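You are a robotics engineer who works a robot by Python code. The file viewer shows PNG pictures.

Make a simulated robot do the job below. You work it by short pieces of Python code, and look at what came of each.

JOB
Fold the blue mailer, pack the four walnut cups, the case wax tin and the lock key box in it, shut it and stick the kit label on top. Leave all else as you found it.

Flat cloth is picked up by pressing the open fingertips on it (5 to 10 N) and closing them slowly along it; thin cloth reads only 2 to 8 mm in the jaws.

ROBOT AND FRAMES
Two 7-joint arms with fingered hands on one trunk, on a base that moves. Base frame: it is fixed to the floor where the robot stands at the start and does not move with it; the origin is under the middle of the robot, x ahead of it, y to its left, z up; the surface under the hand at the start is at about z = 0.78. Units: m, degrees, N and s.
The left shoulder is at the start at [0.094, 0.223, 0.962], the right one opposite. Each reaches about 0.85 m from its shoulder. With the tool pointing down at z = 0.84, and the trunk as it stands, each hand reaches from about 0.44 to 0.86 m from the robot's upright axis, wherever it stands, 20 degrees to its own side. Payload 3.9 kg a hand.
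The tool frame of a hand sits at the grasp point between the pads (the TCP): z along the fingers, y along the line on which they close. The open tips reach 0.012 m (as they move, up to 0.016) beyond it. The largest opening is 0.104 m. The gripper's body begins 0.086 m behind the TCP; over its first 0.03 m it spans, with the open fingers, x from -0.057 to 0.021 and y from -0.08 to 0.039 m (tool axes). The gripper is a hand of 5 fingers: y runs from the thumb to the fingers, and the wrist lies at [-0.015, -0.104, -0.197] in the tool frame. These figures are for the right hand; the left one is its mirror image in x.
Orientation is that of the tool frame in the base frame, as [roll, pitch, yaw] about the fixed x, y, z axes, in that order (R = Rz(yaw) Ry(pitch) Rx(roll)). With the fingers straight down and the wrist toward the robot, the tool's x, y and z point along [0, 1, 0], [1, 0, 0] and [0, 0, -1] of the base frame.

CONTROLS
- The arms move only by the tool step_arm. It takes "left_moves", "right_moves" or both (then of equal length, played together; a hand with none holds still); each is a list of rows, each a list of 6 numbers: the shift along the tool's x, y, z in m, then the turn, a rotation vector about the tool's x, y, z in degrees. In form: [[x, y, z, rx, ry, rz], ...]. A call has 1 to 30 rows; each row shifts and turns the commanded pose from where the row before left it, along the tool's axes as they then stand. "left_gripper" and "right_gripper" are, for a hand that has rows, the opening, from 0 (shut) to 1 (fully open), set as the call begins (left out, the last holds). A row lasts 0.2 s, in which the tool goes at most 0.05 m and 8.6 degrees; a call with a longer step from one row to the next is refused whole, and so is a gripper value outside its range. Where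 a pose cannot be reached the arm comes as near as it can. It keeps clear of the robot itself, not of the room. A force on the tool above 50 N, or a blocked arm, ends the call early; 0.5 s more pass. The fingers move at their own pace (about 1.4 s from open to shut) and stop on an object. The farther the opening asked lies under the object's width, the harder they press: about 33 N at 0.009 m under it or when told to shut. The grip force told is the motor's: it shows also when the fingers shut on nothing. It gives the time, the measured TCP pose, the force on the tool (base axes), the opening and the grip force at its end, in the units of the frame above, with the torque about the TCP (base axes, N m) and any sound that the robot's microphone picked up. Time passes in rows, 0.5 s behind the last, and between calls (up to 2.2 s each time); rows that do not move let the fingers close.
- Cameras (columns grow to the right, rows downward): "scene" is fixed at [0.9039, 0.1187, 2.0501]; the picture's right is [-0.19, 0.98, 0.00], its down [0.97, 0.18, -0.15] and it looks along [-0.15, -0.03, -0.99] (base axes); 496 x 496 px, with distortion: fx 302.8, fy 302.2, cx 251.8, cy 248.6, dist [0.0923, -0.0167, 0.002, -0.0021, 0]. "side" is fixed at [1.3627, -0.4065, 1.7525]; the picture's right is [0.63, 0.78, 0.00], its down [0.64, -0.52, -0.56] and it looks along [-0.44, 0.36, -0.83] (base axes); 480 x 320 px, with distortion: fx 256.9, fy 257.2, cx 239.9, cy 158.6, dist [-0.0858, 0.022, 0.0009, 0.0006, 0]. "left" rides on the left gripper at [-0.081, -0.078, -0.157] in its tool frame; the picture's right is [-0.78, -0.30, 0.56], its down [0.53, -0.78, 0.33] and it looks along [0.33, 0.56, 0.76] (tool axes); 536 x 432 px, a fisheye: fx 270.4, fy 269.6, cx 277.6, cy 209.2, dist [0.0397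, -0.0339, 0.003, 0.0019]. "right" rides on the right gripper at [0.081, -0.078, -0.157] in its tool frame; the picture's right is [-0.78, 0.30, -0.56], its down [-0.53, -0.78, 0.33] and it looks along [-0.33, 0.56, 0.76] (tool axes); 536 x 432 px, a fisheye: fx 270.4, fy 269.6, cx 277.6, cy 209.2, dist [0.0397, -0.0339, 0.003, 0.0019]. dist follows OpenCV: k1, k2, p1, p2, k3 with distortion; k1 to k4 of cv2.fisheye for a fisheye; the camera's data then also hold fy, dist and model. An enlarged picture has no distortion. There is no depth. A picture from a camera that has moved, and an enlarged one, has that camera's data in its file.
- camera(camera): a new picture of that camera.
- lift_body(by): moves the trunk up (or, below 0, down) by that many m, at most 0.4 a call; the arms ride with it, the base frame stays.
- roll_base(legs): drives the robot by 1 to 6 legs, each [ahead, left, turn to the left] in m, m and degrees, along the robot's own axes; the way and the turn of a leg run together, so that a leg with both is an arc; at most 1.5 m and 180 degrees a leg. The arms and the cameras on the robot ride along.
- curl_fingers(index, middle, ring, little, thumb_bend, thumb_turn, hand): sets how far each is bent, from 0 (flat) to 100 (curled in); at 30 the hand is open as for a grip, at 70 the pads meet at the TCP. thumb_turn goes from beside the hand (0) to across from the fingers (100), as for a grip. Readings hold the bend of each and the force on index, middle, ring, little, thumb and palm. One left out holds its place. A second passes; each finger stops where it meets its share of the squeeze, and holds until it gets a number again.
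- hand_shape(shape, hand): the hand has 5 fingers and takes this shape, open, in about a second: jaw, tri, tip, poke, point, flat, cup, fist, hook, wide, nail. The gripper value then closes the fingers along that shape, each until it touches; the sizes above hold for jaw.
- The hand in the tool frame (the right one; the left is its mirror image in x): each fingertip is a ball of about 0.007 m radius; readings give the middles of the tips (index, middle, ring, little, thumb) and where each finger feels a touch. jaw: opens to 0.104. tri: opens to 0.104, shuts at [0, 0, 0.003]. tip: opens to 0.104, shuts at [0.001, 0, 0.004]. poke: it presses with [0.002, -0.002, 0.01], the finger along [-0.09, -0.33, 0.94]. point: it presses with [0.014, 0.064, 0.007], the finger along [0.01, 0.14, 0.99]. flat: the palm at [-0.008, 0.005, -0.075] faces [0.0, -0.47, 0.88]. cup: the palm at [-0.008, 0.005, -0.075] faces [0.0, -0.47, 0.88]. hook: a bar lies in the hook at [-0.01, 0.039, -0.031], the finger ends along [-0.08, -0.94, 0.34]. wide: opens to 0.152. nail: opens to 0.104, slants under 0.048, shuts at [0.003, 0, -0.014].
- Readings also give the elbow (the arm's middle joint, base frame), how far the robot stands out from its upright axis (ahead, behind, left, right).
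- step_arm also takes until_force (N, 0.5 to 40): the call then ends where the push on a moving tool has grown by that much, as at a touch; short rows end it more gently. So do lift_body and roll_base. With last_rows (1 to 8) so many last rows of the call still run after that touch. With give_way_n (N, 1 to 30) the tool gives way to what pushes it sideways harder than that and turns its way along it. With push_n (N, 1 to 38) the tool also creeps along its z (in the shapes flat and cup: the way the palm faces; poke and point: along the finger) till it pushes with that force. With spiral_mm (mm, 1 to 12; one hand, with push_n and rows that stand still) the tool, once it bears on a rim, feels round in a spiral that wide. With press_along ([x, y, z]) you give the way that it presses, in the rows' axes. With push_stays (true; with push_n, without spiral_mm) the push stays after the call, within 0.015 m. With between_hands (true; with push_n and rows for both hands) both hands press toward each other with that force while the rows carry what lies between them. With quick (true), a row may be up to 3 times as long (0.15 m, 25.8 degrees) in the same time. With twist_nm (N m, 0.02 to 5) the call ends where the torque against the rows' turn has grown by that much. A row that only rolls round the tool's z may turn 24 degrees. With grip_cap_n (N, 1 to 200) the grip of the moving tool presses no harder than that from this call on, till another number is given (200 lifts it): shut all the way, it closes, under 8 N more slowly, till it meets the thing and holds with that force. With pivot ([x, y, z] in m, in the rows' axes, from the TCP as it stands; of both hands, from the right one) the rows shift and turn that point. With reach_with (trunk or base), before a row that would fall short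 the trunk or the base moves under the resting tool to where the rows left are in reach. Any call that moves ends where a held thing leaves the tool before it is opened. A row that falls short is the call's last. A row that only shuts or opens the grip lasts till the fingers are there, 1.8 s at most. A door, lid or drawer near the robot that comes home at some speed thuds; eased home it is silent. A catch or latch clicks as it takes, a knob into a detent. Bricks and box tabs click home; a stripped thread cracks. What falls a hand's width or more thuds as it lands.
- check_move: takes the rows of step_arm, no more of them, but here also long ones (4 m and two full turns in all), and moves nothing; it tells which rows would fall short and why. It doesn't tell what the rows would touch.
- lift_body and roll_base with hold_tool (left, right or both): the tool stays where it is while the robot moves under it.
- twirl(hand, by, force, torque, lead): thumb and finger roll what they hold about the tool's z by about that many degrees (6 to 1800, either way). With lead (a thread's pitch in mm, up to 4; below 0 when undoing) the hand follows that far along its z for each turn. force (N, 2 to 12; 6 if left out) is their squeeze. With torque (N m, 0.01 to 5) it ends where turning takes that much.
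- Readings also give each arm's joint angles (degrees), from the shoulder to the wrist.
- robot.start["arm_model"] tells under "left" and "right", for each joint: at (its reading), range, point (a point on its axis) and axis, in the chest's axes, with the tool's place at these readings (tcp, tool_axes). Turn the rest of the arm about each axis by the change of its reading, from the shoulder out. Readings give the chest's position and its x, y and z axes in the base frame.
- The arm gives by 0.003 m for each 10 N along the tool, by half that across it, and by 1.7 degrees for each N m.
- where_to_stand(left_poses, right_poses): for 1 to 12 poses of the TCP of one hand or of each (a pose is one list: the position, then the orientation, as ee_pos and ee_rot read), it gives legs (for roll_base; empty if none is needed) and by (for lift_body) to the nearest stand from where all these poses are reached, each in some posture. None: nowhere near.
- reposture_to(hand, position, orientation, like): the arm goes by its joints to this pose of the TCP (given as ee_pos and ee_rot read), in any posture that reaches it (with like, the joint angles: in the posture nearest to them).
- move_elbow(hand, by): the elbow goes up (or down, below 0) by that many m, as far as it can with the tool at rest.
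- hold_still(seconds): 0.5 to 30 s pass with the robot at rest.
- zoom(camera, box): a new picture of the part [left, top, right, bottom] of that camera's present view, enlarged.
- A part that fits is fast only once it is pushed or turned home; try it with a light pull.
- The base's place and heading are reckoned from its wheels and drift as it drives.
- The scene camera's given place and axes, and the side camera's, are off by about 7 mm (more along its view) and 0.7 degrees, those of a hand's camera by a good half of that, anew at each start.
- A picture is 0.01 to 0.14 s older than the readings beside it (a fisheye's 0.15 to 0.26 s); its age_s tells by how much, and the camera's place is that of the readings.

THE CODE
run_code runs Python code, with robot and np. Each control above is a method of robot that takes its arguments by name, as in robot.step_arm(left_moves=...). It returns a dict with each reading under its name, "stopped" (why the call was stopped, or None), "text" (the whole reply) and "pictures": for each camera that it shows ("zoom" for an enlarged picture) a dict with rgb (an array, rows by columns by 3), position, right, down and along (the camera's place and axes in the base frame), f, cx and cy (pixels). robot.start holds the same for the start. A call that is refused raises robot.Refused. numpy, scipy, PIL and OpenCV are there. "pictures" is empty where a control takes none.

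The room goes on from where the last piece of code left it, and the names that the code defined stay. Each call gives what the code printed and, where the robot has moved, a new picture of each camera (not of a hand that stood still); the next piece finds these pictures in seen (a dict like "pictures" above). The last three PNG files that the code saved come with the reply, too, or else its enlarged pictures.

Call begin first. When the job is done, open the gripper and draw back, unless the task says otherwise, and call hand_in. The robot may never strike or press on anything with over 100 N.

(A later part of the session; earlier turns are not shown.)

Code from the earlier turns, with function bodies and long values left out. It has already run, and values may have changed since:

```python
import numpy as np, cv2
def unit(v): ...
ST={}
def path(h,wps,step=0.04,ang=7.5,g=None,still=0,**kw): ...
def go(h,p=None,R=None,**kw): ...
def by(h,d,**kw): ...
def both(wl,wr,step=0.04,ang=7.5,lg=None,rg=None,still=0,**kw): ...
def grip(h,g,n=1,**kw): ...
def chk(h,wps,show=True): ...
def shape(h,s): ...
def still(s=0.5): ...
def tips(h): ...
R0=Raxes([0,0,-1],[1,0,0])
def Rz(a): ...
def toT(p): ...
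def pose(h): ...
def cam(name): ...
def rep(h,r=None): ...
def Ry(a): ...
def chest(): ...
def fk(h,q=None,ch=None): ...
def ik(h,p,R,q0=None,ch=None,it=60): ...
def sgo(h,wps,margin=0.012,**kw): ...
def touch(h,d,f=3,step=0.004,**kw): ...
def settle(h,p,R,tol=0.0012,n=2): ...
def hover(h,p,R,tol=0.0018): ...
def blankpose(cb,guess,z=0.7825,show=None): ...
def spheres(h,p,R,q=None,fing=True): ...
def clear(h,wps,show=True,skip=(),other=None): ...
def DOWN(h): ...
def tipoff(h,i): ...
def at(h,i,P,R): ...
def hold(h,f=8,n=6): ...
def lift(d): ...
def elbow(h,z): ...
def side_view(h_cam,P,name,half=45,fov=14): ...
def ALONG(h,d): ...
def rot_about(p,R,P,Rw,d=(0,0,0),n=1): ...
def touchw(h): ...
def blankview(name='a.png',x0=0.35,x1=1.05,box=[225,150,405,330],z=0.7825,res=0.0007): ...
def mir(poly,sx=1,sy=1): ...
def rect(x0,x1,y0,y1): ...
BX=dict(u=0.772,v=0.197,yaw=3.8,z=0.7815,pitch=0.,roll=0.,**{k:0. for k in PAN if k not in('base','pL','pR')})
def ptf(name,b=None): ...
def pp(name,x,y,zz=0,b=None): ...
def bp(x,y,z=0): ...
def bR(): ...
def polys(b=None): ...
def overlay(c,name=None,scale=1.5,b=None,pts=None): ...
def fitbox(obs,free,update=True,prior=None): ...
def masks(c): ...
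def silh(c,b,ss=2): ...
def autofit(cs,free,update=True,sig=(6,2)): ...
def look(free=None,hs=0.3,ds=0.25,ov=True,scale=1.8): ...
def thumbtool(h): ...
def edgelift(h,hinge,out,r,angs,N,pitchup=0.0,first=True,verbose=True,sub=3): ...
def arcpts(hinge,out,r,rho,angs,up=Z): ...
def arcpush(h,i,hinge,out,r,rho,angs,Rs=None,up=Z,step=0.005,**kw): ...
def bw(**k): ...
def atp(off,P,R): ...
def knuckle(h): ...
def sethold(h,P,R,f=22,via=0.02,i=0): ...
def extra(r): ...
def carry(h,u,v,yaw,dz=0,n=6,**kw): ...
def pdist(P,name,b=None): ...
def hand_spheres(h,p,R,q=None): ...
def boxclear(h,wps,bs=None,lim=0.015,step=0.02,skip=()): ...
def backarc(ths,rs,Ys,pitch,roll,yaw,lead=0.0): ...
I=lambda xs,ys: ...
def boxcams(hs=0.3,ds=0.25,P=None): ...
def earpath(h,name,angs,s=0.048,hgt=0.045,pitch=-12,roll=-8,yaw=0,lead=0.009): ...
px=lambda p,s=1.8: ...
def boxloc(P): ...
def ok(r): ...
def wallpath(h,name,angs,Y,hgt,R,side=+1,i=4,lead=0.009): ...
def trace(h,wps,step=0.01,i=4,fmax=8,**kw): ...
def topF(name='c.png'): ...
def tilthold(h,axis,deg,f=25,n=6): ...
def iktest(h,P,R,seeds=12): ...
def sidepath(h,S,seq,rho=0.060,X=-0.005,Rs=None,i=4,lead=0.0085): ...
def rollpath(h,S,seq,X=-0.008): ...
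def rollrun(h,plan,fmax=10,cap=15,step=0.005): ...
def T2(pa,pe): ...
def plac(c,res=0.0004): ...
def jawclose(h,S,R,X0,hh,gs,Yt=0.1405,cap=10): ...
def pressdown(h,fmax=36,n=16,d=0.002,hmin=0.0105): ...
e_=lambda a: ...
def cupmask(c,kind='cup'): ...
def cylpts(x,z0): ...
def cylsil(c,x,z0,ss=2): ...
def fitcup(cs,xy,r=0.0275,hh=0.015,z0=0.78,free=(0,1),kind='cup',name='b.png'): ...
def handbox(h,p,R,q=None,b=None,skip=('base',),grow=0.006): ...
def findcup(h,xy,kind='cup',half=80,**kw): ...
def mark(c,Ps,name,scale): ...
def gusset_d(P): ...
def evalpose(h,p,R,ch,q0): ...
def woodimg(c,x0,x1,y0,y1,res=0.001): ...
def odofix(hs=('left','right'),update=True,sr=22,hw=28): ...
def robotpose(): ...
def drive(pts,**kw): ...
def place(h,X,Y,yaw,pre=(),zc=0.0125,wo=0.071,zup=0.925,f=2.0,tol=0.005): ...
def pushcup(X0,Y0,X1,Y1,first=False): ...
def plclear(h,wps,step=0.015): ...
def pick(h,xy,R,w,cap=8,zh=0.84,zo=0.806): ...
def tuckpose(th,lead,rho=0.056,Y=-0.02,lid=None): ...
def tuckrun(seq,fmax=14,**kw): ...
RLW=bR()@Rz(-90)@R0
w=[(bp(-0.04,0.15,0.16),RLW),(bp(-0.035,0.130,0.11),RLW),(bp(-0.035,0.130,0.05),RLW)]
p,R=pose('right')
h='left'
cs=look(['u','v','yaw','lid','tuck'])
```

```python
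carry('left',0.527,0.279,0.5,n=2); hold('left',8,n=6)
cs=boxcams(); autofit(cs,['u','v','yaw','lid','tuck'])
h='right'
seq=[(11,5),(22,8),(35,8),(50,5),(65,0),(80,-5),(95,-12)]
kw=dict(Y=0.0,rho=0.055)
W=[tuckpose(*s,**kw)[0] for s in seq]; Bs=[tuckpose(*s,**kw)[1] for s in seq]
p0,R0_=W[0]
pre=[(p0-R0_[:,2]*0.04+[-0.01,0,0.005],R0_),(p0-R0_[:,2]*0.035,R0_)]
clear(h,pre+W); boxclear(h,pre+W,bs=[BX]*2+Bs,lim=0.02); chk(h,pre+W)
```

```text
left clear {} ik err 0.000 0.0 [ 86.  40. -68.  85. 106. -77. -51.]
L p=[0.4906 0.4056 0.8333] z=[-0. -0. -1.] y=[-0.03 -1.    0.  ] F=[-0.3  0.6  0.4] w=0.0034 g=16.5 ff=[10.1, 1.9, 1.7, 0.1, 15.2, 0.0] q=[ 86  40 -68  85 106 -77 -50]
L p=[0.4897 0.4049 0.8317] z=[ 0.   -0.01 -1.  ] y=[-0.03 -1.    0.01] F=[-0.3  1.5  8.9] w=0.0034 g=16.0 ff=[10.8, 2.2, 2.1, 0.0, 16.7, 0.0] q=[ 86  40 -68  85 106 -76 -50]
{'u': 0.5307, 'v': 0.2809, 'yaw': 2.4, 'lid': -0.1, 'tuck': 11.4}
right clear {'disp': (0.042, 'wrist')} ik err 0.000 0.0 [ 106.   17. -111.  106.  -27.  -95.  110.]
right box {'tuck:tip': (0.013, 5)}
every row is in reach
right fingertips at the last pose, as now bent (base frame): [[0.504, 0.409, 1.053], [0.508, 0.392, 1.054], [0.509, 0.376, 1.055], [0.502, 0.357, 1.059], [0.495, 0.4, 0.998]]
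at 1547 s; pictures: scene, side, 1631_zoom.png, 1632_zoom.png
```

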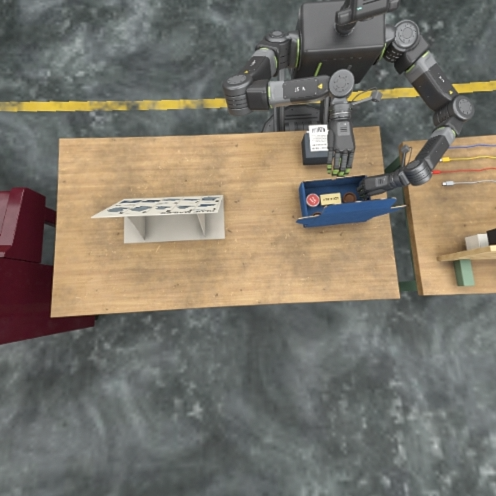

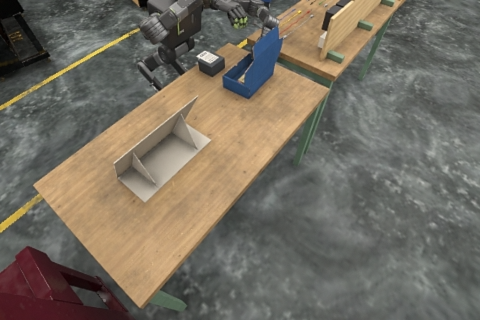

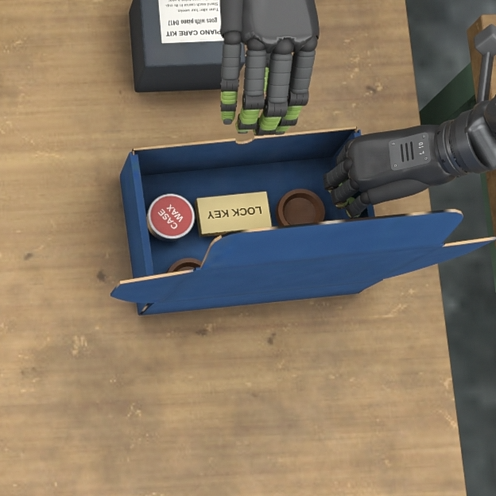

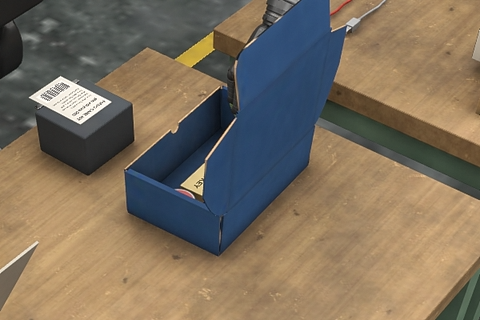

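```python
sgo(h,pre,step=0.025,g=0.35,still=2); hover(h,*pre[-1],tol=0.003)
ok(path(h,[W[0]],step=0.008,still=2,until_force=3,quiet=True)); go(h,*W[0],still=2)
grip(h,0.0,n=4,grip_cap_n=18)
tuckrun(seq[1:4],**kw); still(0.5)
b0=dict(BX); cs=look(['u','v','yaw','lid','tuck']); overlay(cam('right'),'c.png',1.5); rep('left')
```

```text
right clear {} ik err 0.000 0.0 [124.   7. -80.  62.  65. -81.  53.]
R p=[0.6149 0.2854 1.1195] z=[ 0.23  0.01 -0.97] y=[0.97 0.04 0.23] F=[-0.5  0.1  0.4] w=0.0372 g=0.1 ff=[0.1, 0.1, 0.0, 0.1, 0.0, 0.0] q=[125   7 -80  63  65 -82  53]
R p=[0.6215 0.2847 1.0852] z=[ 0.23  0.   -0.97] y=[0.97 0.04 0.23] F=[-0.1  0.7 -0.3] w=0.0372 g=0.0 ff=[0.0, 0.0, 0.0, 0.1, 0.1, 0.1] q=[122   8 -82  66  63 -80  56]
R p=[0.6224 0.2841 1.0858] z=[ 0.23  0.   -0.97] y=[0.97 0.04 0.23] F=[ 0.4 -1.9  1. ] w=0.0002 g=18.4 ff=[15.1, 3.4, 1.8, 0.7, 20.9, 0.0] q=[122   8 -82  66  63 -80  56]
(22, 8) F [-0.5 -0.1  2.6] ff [10.0, 4.8, 2.6, 2.3, 18.8, 0.0] w 0.0002
(35, 8) F [-1.6 -0.1  9. ] ff [8.5, 5.9, 3.4, 4.5, 18.7, 0.1] w 0.0002
(50, 5) F [-1.4  0.9  6.8] ff [8.5, 7.0, 3.5, 3.1, 17.0, 0.1] w 0.0002
{'u': 0.5313, 'v': 0.2809, 'yaw': 2.2, 'lid': 0.7, 'tuck': 52.4}
L p=[0.4898 0.405  0.8312] z=[ 0.   -0.01 -1.  ] y=[-0.03 -1.    0.01] F=[0.7 1.6 8.2] w=0.0038 g=15.5 ff=[11.5, 2.4, 2.1, 0.3, 18.2, 0.1] q=[ 86  40 -68  85 105 -77 -50]
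at 1559 s; pictures: scene, right, side, a.png, b.png, c.png
```

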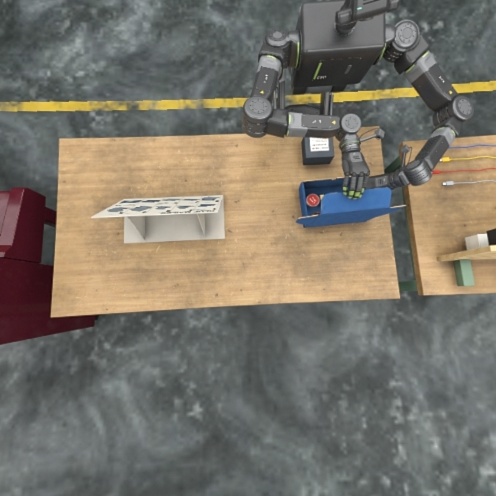

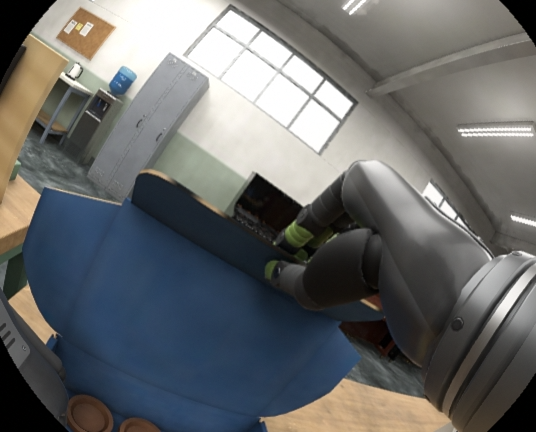

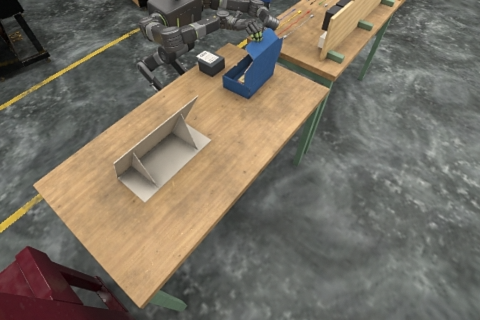

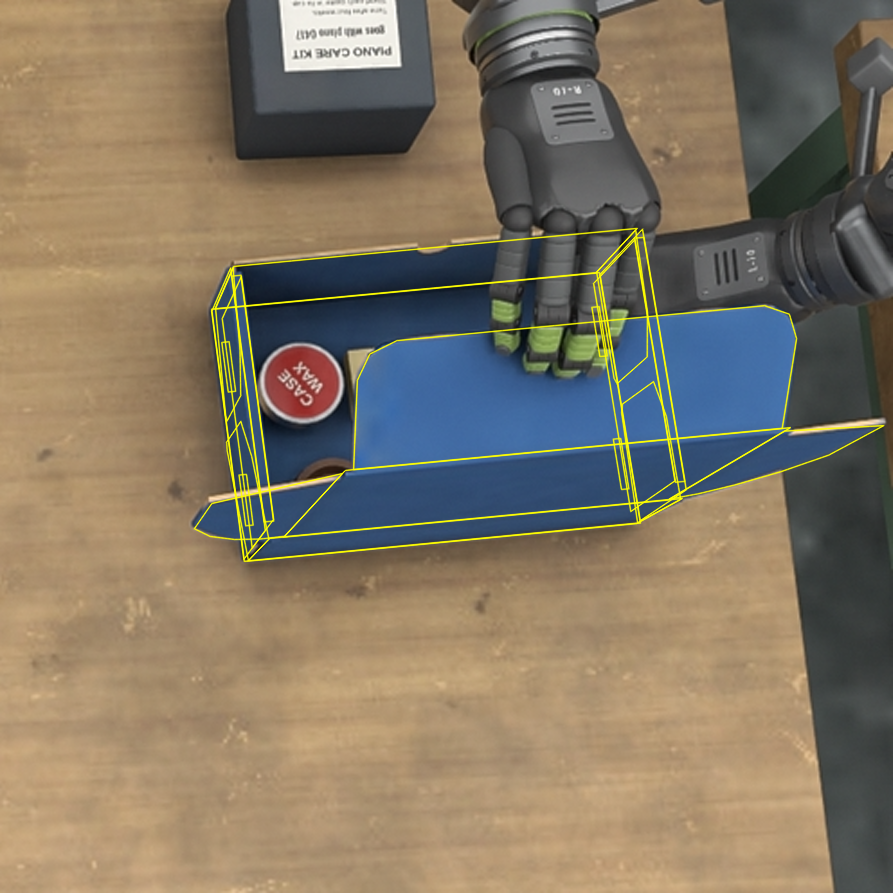

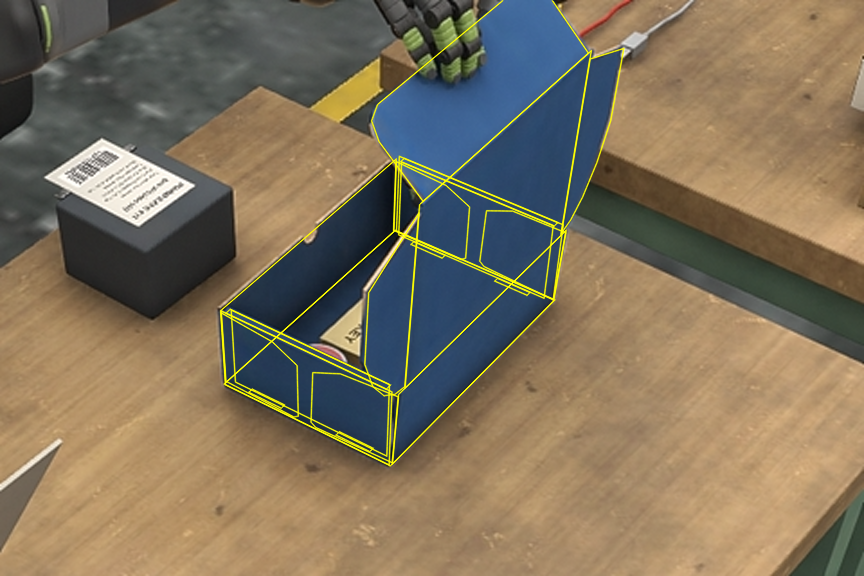

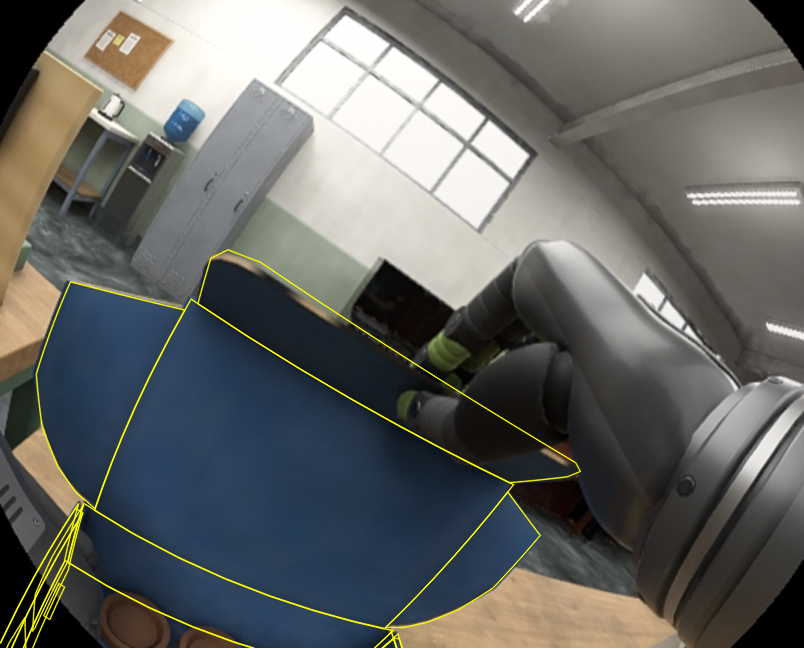

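```python
BX.update(lid=0.0)
tuckrun([(65,0),(80,-5),(92,-10)],**kw); still(0.5)
cs=look(['u','v','yaw','lid','tuck']); overlay(cam('right'),'c.png',1.5)
```

```text
(65, 0) F [-1.   4.2  5.5] ff [8.7, 7.3, 3.5, 2.0, 16.9, 0.1] w 0.0002
(80, -5) F [-0.6  5.3  5.4] ff [9.9, 8.3, 3.4, 0.5, 17.2, 0.0] w 0.0002
(92, -10) F [0.  6.4 6.5] ff [11.3, 9.0, 3.0, 0.1, 17.2, 0.1] w 0.0002
{'u': 0.5316, 'v': 0.2802, 'yaw': 2.2, 'lid': 1.8, 'tuck': 90.9}
at 1563 s; pictures: scene, right, side, a.png, b.png, c.png
```

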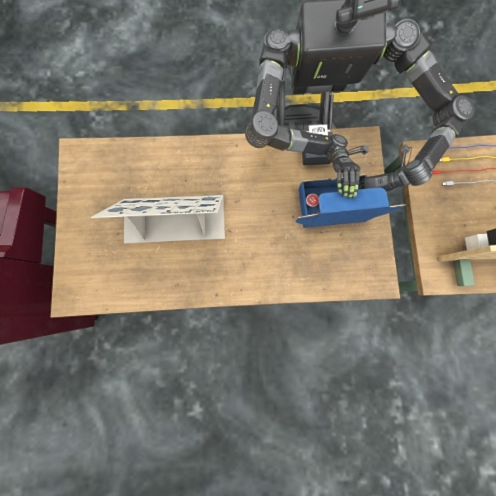

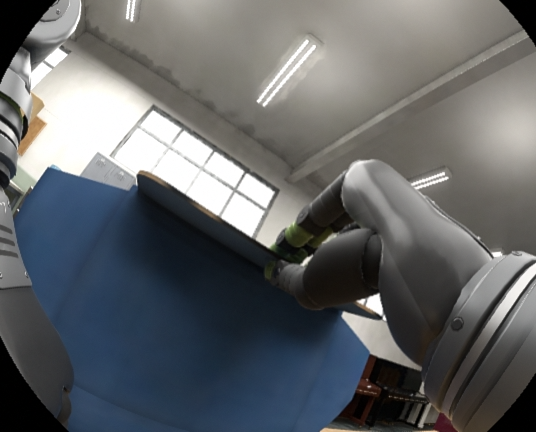

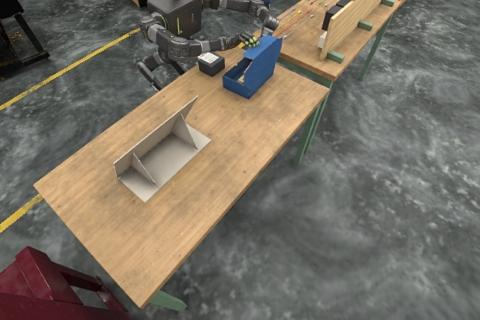

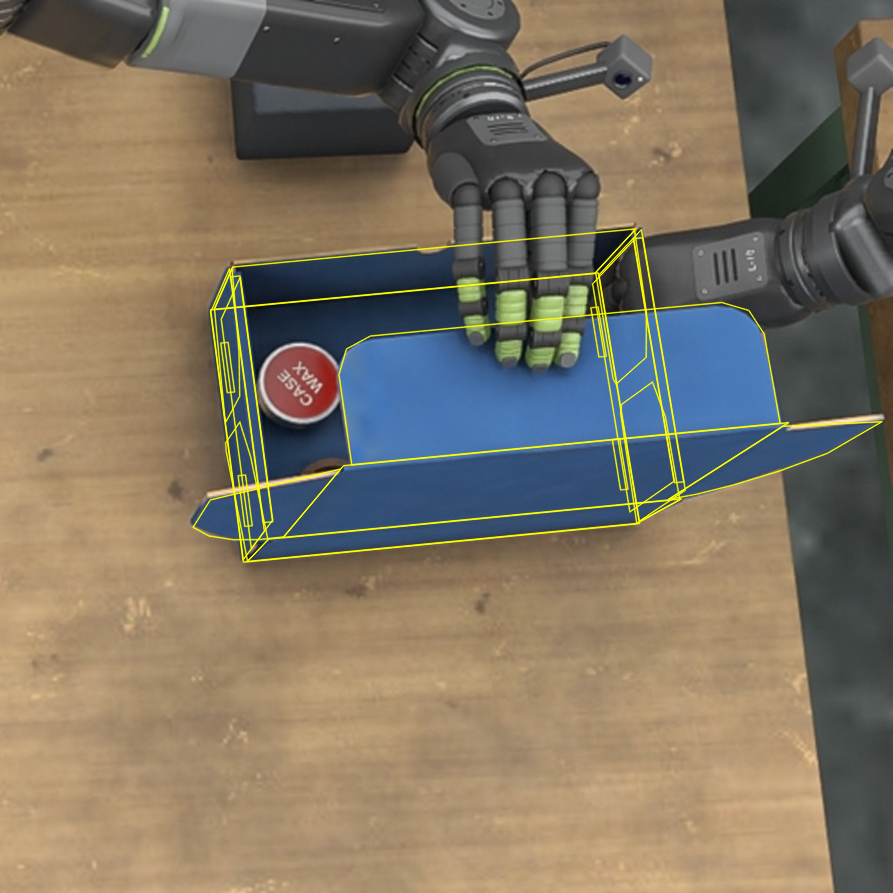

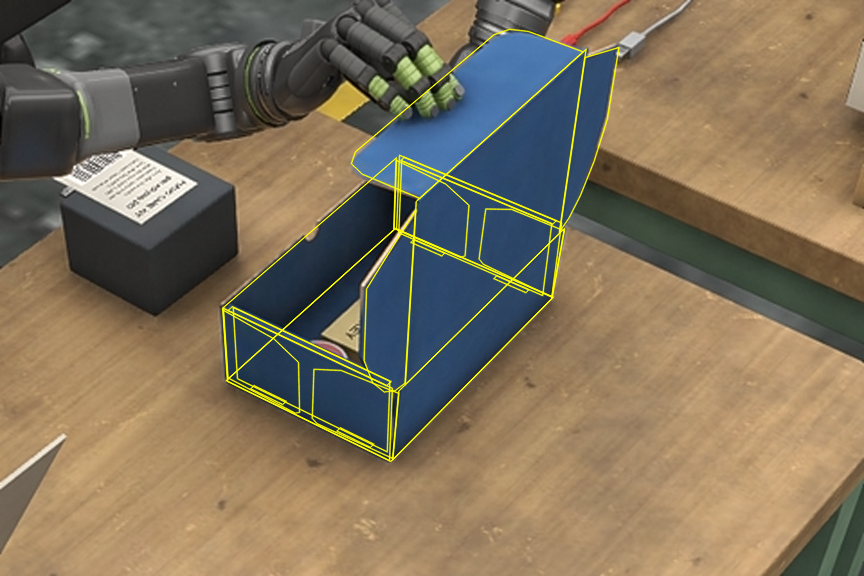

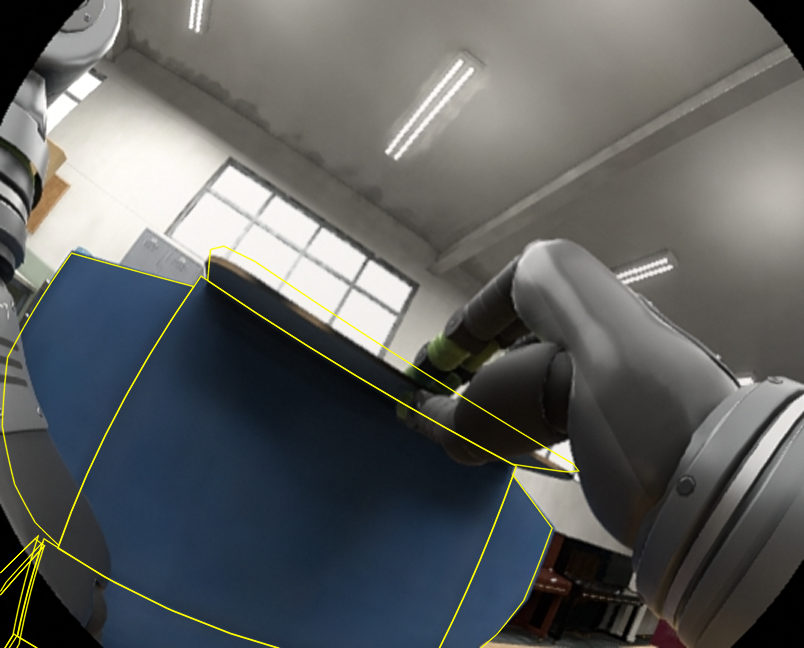

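```python
tuckrun([(80,-5),(70,0)],**kw)
grip(h,0.5,n=6); p,R=pose(h); go(h,p-R[:,2]*0.05,step=0.012,still=1)
sgo(h,[(np.array([0.46,0.12,1.06]),Rz(10)@Ry(-45)@R0)],step=0.03,still=3)
cs=look(['u','v','yaw','B','lid','tuck','dL','dR'])
```

```text
(80, -5) F [-0.3  4.7  2.4] ff [7.2, 7.7, 3.3, 0.2, 15.5, 0.0] w 0.0002
(70, 0) F [-0.3  2.9  2.2] ff [9.5, 5.7, 3.1, 0.4, 17.1, 0.1] w 0.0002
R p=[0.5744 0.2777 1.0454] z=[ 0.93  0.03 -0.36] y=[0.36 0.01 0.93] F=[ 0.1  0.4 -0.9] w=0.0512 g=0.1 ff=[0.1, 0.0, 0.0, 0.0, 0.1, 0.1] q=[ 111   19 -104  110  -11  -91  104]
R p=[0.5272 0.2785 1.0639] z=[ 0.93  0.03 -0.36] y=[0.36 0.01 0.93] F=[-0.2  0.2 -0.4] w=0.0512 g=0.1 ff=[0.0, 0.0, 0.0, 0.0, 0.0, 0.1] q=[ 113   20 -102  119   -9  -98  100]
right clear {} ik err 0.000 0.0 [124.  61. -94. 139.  30. -69.  85.]
R p=[0.4602 0.1178 1.0591] z=[ 0.7   0.13 -0.7 ] y=[0.69 0.12 0.71] F=[0.  0.2 0.5] w=0.0512 g=0.0 ff=[0.0, 0.0, 0.0, 0.1, 0.0, 0.0] q=[125  61 -95 140  30 -68  85]
{'u': 0.5315, 'v': 0.2788, 'yaw': 2.0, 'B': 88.1, 'lid': -1.0, 'tuck': 59.3, 'dL': 3.0, 'dR': -1.9}
at 1571 s; pictures: scene, right, side, a.png, b.png
```

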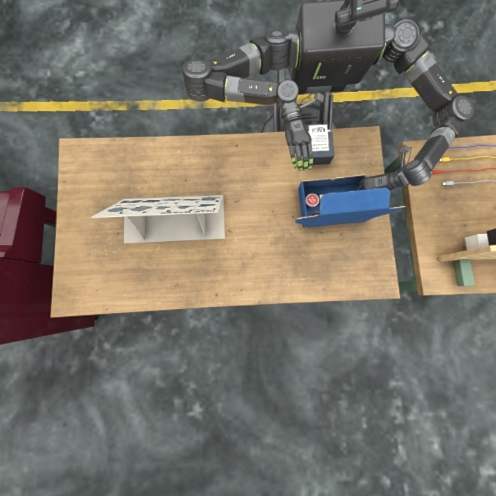

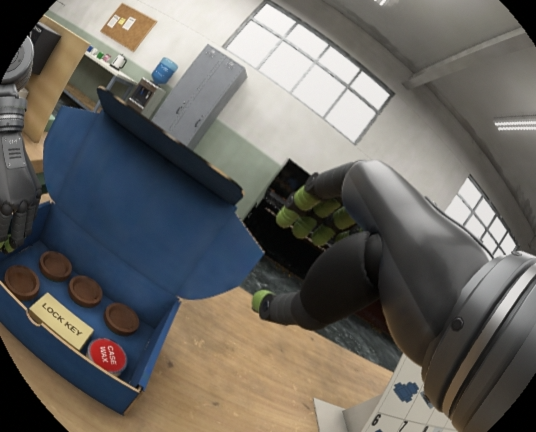

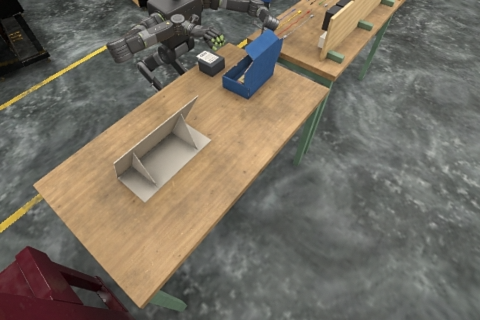

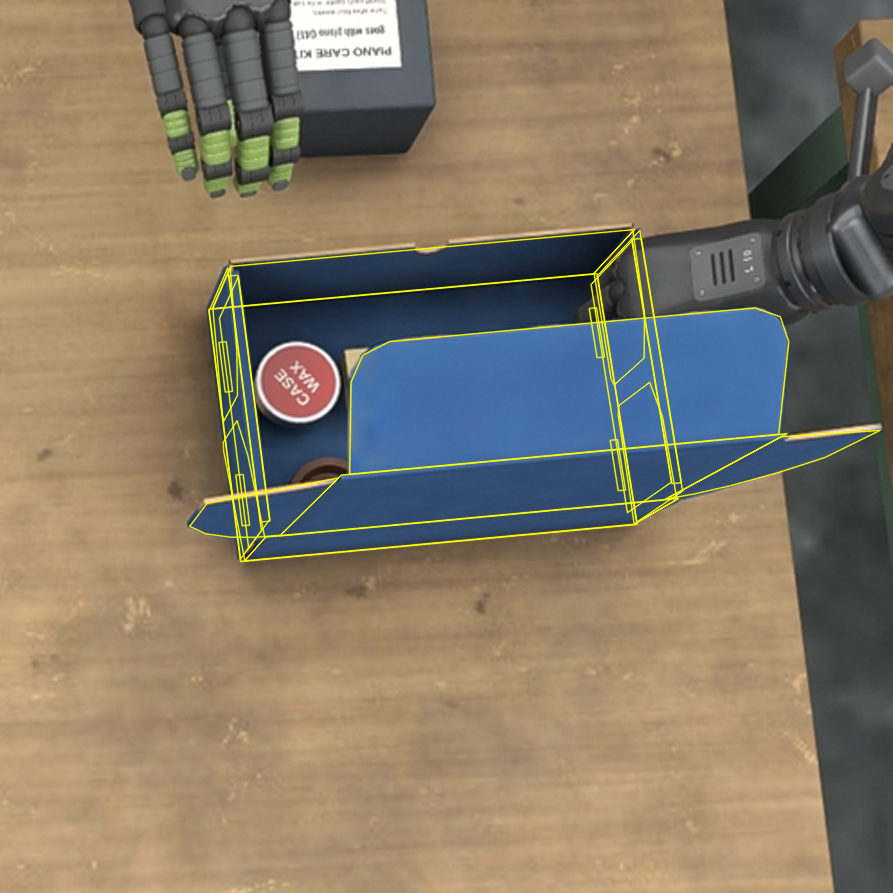

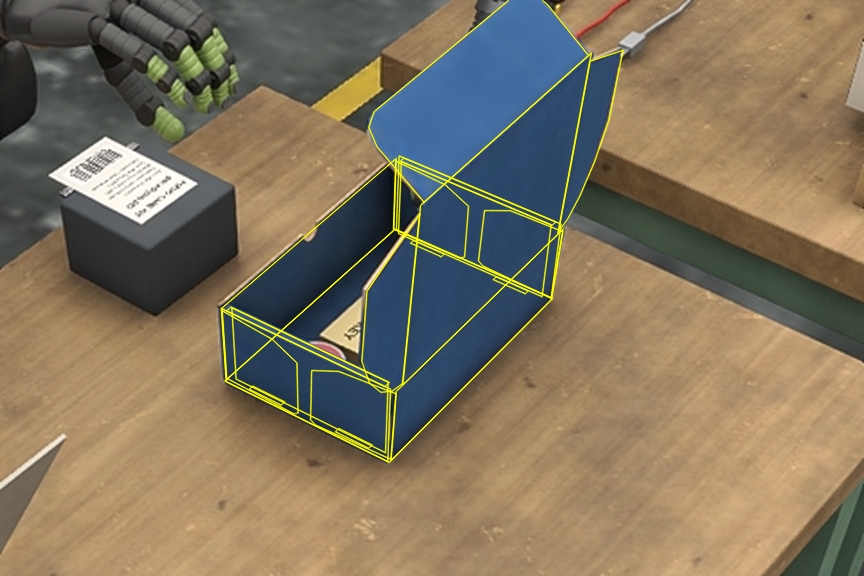

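```python
by('left',[0,0,0.002],step=0.001,quiet=True); grip('left',0.32,n=6); by('left',[0,0,0.06],step=0.012,quiet=True)
w=[(bp(-0.08,0.24,0.20),bR()@Rz(-50)@Ry(-15)@R0)]; boxclear('left',w); sgo('left',w,step=0.03,still=1)
shape('left','flat'); shape('right','flat'); still(0.5)
cs=look(['u','v','yaw','B','lid','tuck','dL','dR'])
print(ST['left_fingertips'],ST['right_fingertips'])
src='''
HS={'left':('L',1),'right':('R',-1)}
def flatR(h,p=22,beta=10):
    sy=HS[h][1]; a=np.array([np.cos(np.radians(p)),0,-np.sin(np.radians(p))]); n=np.array([0,-sy,0.])
    k=np.array([0.88,0.47]); k/=np.linalg.norm(k)
    return bR()@Rz(-sy*beta)@np.stack([np.cross(a,n),k[0]*a-k[1]*n,k[1]*a+k[0]*n],1)
FD=unit([0,0.0684,0.0585]); FN=np.array([0,-FD[2],FD[1]])
def flappose(h,phi,lid=None,c=0.033,s0=0.126,p=22,beta=10,gap=0,fwd=0):
    S,sy=HS[h]; b=bw(**{'d'+S:phi}); 
    if lid is not None: b['lid']=lid
    R=flatR(h,p,beta); tp=tipoff(h,1); f=R@FD; fb=bR().T@f; gam=np.degrees(np.arctan2(abs(fb[1]),fb[0]))
    if phi<90-gam:
        P=pp('d'+S,0.164+s0,sy*0.1895,-0.0012*np.sin(np.radians(phi)),b); pos=P-R@(tp-c*FD+0.0075*FN)
    else:
        P=pp('d'+S,0.164+s0+c*fb[2],sy*(0.1895-c*np.hypot(fb[0],fb[1])),-0.0085,b); pos=P-R@tp
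    return (pos+bR()@np.array([-fwd,sy*gap,0]),R),b
'''
open('lib10.py','a').write(src); exec(src)
for h in('left','right'):
    for phi,lid in((0,None),(45,None),(60,None),(70,None),(92,None),(92,25),(92,47)):
        (p,R),b=flappose(h,phi,lid); q,e1,e2=ik(h,p,R,it=200); print(h,phi,lid,boxloc(p+R@tipoff(h,1)),q.round(),round(e1,3),fk(h,q)[2][3].round(2))
```

```text
L p=[0.4905 0.4031 0.8318] z=[ 0.01  0.   -1.  ] y=[-0.03 -1.   -0.  ] F=[-0.4 -0.  -0.4] w=0.0340 g=0.1 ff=[0.0, 0.0, 0.0, 0.1, 0.1, 0.1] q=[ 86  40 -68  85 105 -76 -50]
left box {}
left clear {} ik err 0.000 0.0 [ 90.  73. -56. 113. 103. -61.  -8.]
L p=[0.445  0.5169 0.9812] z=[ 0.17 -0.19 -0.97] y=[ 0.64 -0.72  0.26] F=[0.4 0.  0.1] w=0.0340 g=0.1 ff=[0.0, 0.0, 0.0, 0.0, 0.0, 0.0] q=[ 90  73 -56 113 103 -62  -8]
{'u': 0.5315, 'v': 0.2785, 'yaw': 1.9, 'B': 88.4, 'lid': -1.4, 'tuck': 58.0, 'dL': 2.7, 'dR': -2.7}
[[-0.0118, 0.0961, -0.0258], [0.0109, 0.1061, -0.0192], [0.0331, 0.0969, -0.0243], [0.0552, 0.0756, -0.0357], [-0.041, 0.0559, -0.0469]] [[0.0128, 0.0957, -0.024], [-0.0112, 0.1066, -0.0184], [-0.0334, 0.098, -0.0235], [-0.0545, 0.0749, -0.0356], [0.0409, 0.0558, -0.0477]]
left 0 None [0.1277 0.1843 0.1891] [ 85.  58. -64. 108.  64. -37. 122.] 0.0 [0.2  0.77 0.99]
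left 45 None [0.0803 0.165  0.1916] [ 82.  60. -61. 119.  56. -42. 133.] 0.0 [0.19 0.77 0.99]
left 60 None [0.0694 0.1512 0.1922] [ 82.  58. -60. 122.  52. -45. 137.] 0.0 [0.2  0.77 0.98]
left 70 None [0.0641 0.1422 0.1914] [ 81.  57. -59. 123.  50. -46. 138.] 0.0 [0.2  0.76 0.98]
left 92 None [0.0586 0.1287 0.1917] [ 80.  55. -59. 124.  48. -49. 141.] 0.0 [0.21 0.76 0.98]
left 92 25 [0.0105 0.1287 0.1657] [ 73.  59. -57. 134.  40. -51. 147.] 0.0 [0.19 0.77 0.96]
left 92 47 [-0.0173  0.1287  0.1293] [ 63.  60. -55. 140.  30. -51. 151.] 0.0 [0.16 0.78 0.94]
right 0 None [ 0.1277 -0.1843  0.1891] [104.  57. -88. 103.  77. -25. 117.] 0.0 [ 0.2  -0.21  1.05]
right 45 None [ 0.0803 -0.165   0.1916] [102.  61. -86. 115.  63. -29. 132.] 0.0 [ 0.19 -0.22  1.04]
right 60 None [ 0.0694 -0.1512  0.1922] [102.  60. -84. 117.  58. -31. 137.] 0.0 [ 0.19 -0.22  1.04]
right 70 None [ 0.0641 -0.1422  0.1914] [101.  59. -84. 119.  55. -33. 140.] 0.0 [ 0.19 -0.22  1.04]
right 92 None [ 0.0586 -0.1287  0.1917] [100.  58. -82. 120.  52. -35. 144.] 0.0 [ 0.2  -0.21  1.04]
right 92 25 [ 0.0105 -0.1287  0.1657] [ 96.  63. -83. 131.  41. -37. 153.] 0.0 [ 0.18 -0.23  1.03]
right 92 47 [-0.0173 -0.1287  0.1293] [ 90.  66. -85. 136.  29. -37. 160.] 0.0 [ 0.16 -0.24  1.01]
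at 1582 s; pictures: scene, right, left, side, a.png, b.png
```

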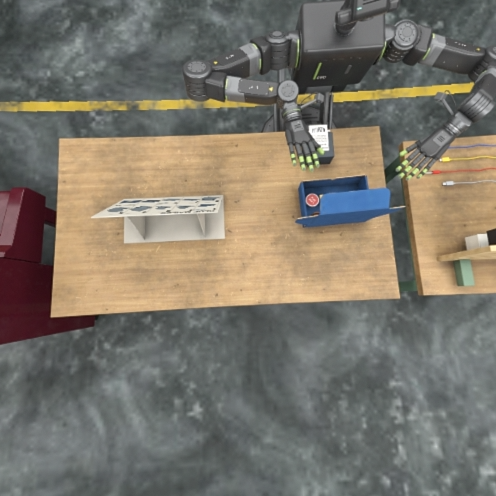

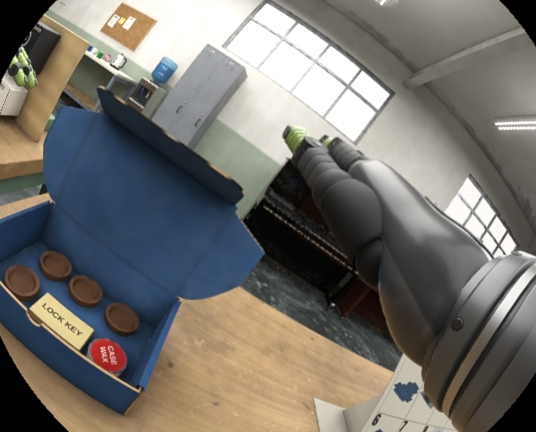

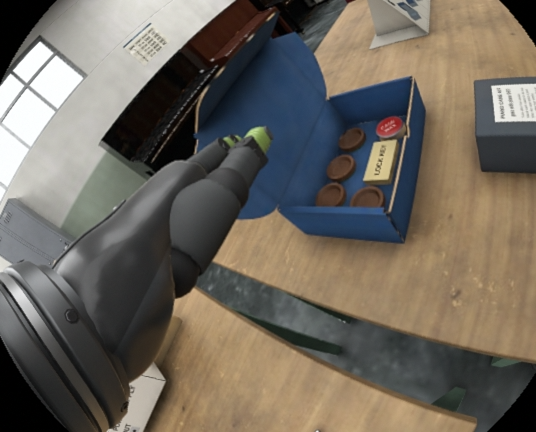

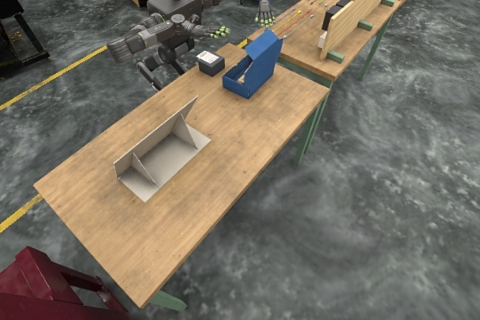

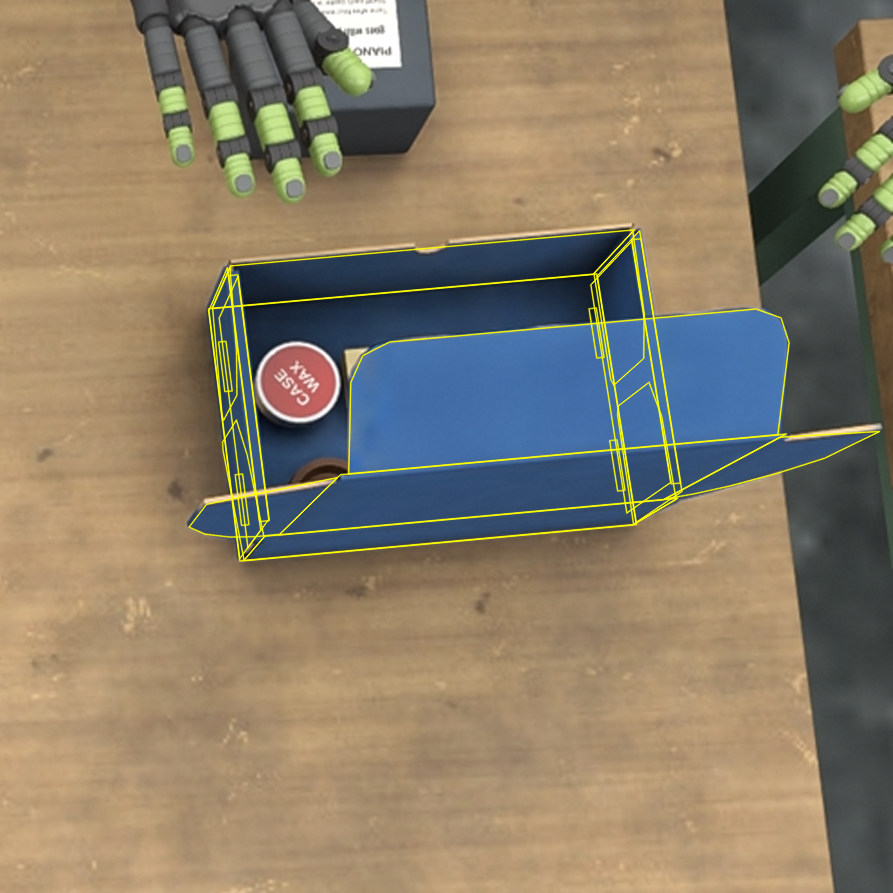

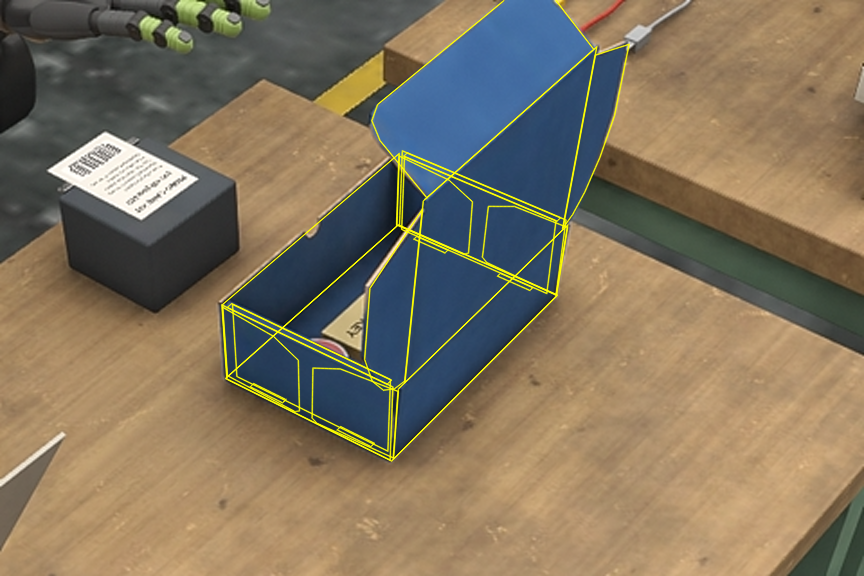

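```python
FD=unit([0,0.88,0.47]); FN=np.array([0,-FD[2],FD[1]])
FK=dict(p=27,beta=18,c=0.032,s0=0.128)
def fp(h,*a,**k): return flappose(h,*a,**{**FK,**k})[0]
PL={}
for h in('left','right'):
    p,R=fp(h,BX['d'+HS[h][0]],gap=0.014)
    PL[h]=[(p+bR()@np.array([-0.10,HS[h][1]*0.02,0.03]),R),(p,R)]
    rest=[fp(h,phi,lid) for phi,lid in((0,None),(45,None),(70,None),(92,None),(92,25),(92,47))]
    clear(h,PL[h]+rest); chk(h,PL[h]+rest)
    print([boxloc(p+R@tipoff(h,3)) for p,R in rest[-1:]])
```

```text
left clear {} ik err 0.000 0.0 [ 80.  68. -68. 135.  52. -38. 140.]
every row is in reach
left fingertips at the last pose, as now bent (base frame): [[0.407, 0.507, 0.935], [0.407, 0.506, 0.91], [0.388, 0.508, 0.895], [0.356, 0.51, 0.886], [0.38, 0.509, 0.982]]
[array([-0.067 ,  0.1446,  0.1037])]
right clear {} ik err 0.000 0.0 [107.  68. -99. 131.  57. -25. 138.]
every row is in reach
right fingertips at the last pose, as now bent (base frame): [[0.471, 0.259, 0.935], [0.471, 0.258, 0.91], [0.455, 0.248, 0.895], [0.428, 0.23, 0.887], [0.449, 0.242, 0.982]]
[array([-0.0677, -0.1448,  0.1052])]
at 1582 s; pictures: scene, side
```

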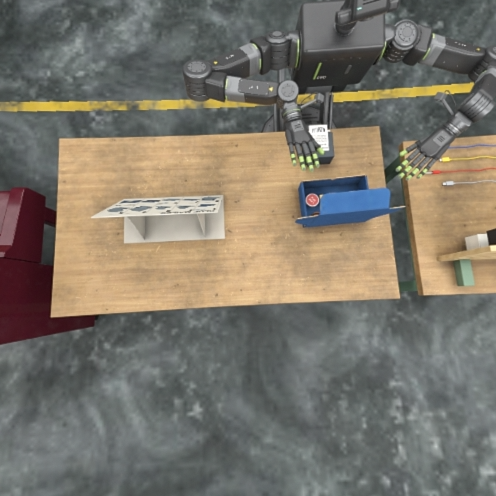

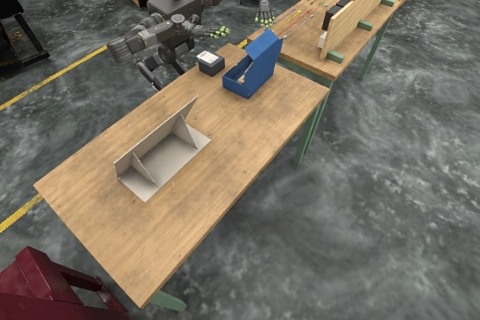

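```python
for h in PL: boxclear(h,PL[h],lim=0.02)
ok(both(PL['left'][:1],PL['right'][:1],step=0.035,still=1,quiet=True))
ok(both(PL['left'][1:],PL['right'][1:],step=0.02,still=2,quiet=True)); both(PL['left'][1:],PL['right'][1:],still=3)
cs=look(); 
for h in PL: print(boxloc(tips(h))[:3], toT(ST[h+'_elbow']))
c=cam('right'); overlay(c,'c.png',1.5)
```

```text
left box {'dL:tip': (0.01, 1), 'dL:f1': (0.018, 1), 'dL:f0': (0.02, 1)}
right box {'dR:tip': (0.01, 1), 'dR:f1': (0.018, 1), 'dR:f0': (0.02, 1)}
L p=[0.5621 0.4384 1.0197] z=[ 0.16 -0.96 -0.21] y=[ 0.88  0.24 -0.4 ] F=[ 0.7 -0.4  0.7] w=0.0000 g=0.1 ff=[0.1, 0.0, 0.0, 0.0, 0.0, 0.0] q=[ 90  61 -65 101  94 -40  96]
R p=[0.579 0.118 1.021] z=[ 0.09  0.97 -0.22] y=[ 0.9  -0.18 -0.4 ] F=[-0.2  0.3  0.5] w=0.0002 g=0.1 ff=[0.0, 0.1, 0.0, 0.0, 0.1, 0.0] q=[106  58 -87  93 113 -34  80]
[[0.1235 0.2021 0.2155]
 [0.1234 0.2008 0.1899]
 [0.1049 0.2069 0.1749]] [0.193  0.7745 1.0113]
[[ 0.13   -0.2032  0.2174]
 [ 0.1299 -0.2035  0.1905]
 [ 0.1107 -0.2063  0.1768]] [ 0.1996 -0.2154  1.0537]
at 1589 s; pictures: scene, right, left, side, a.png, b.png, c.png
```

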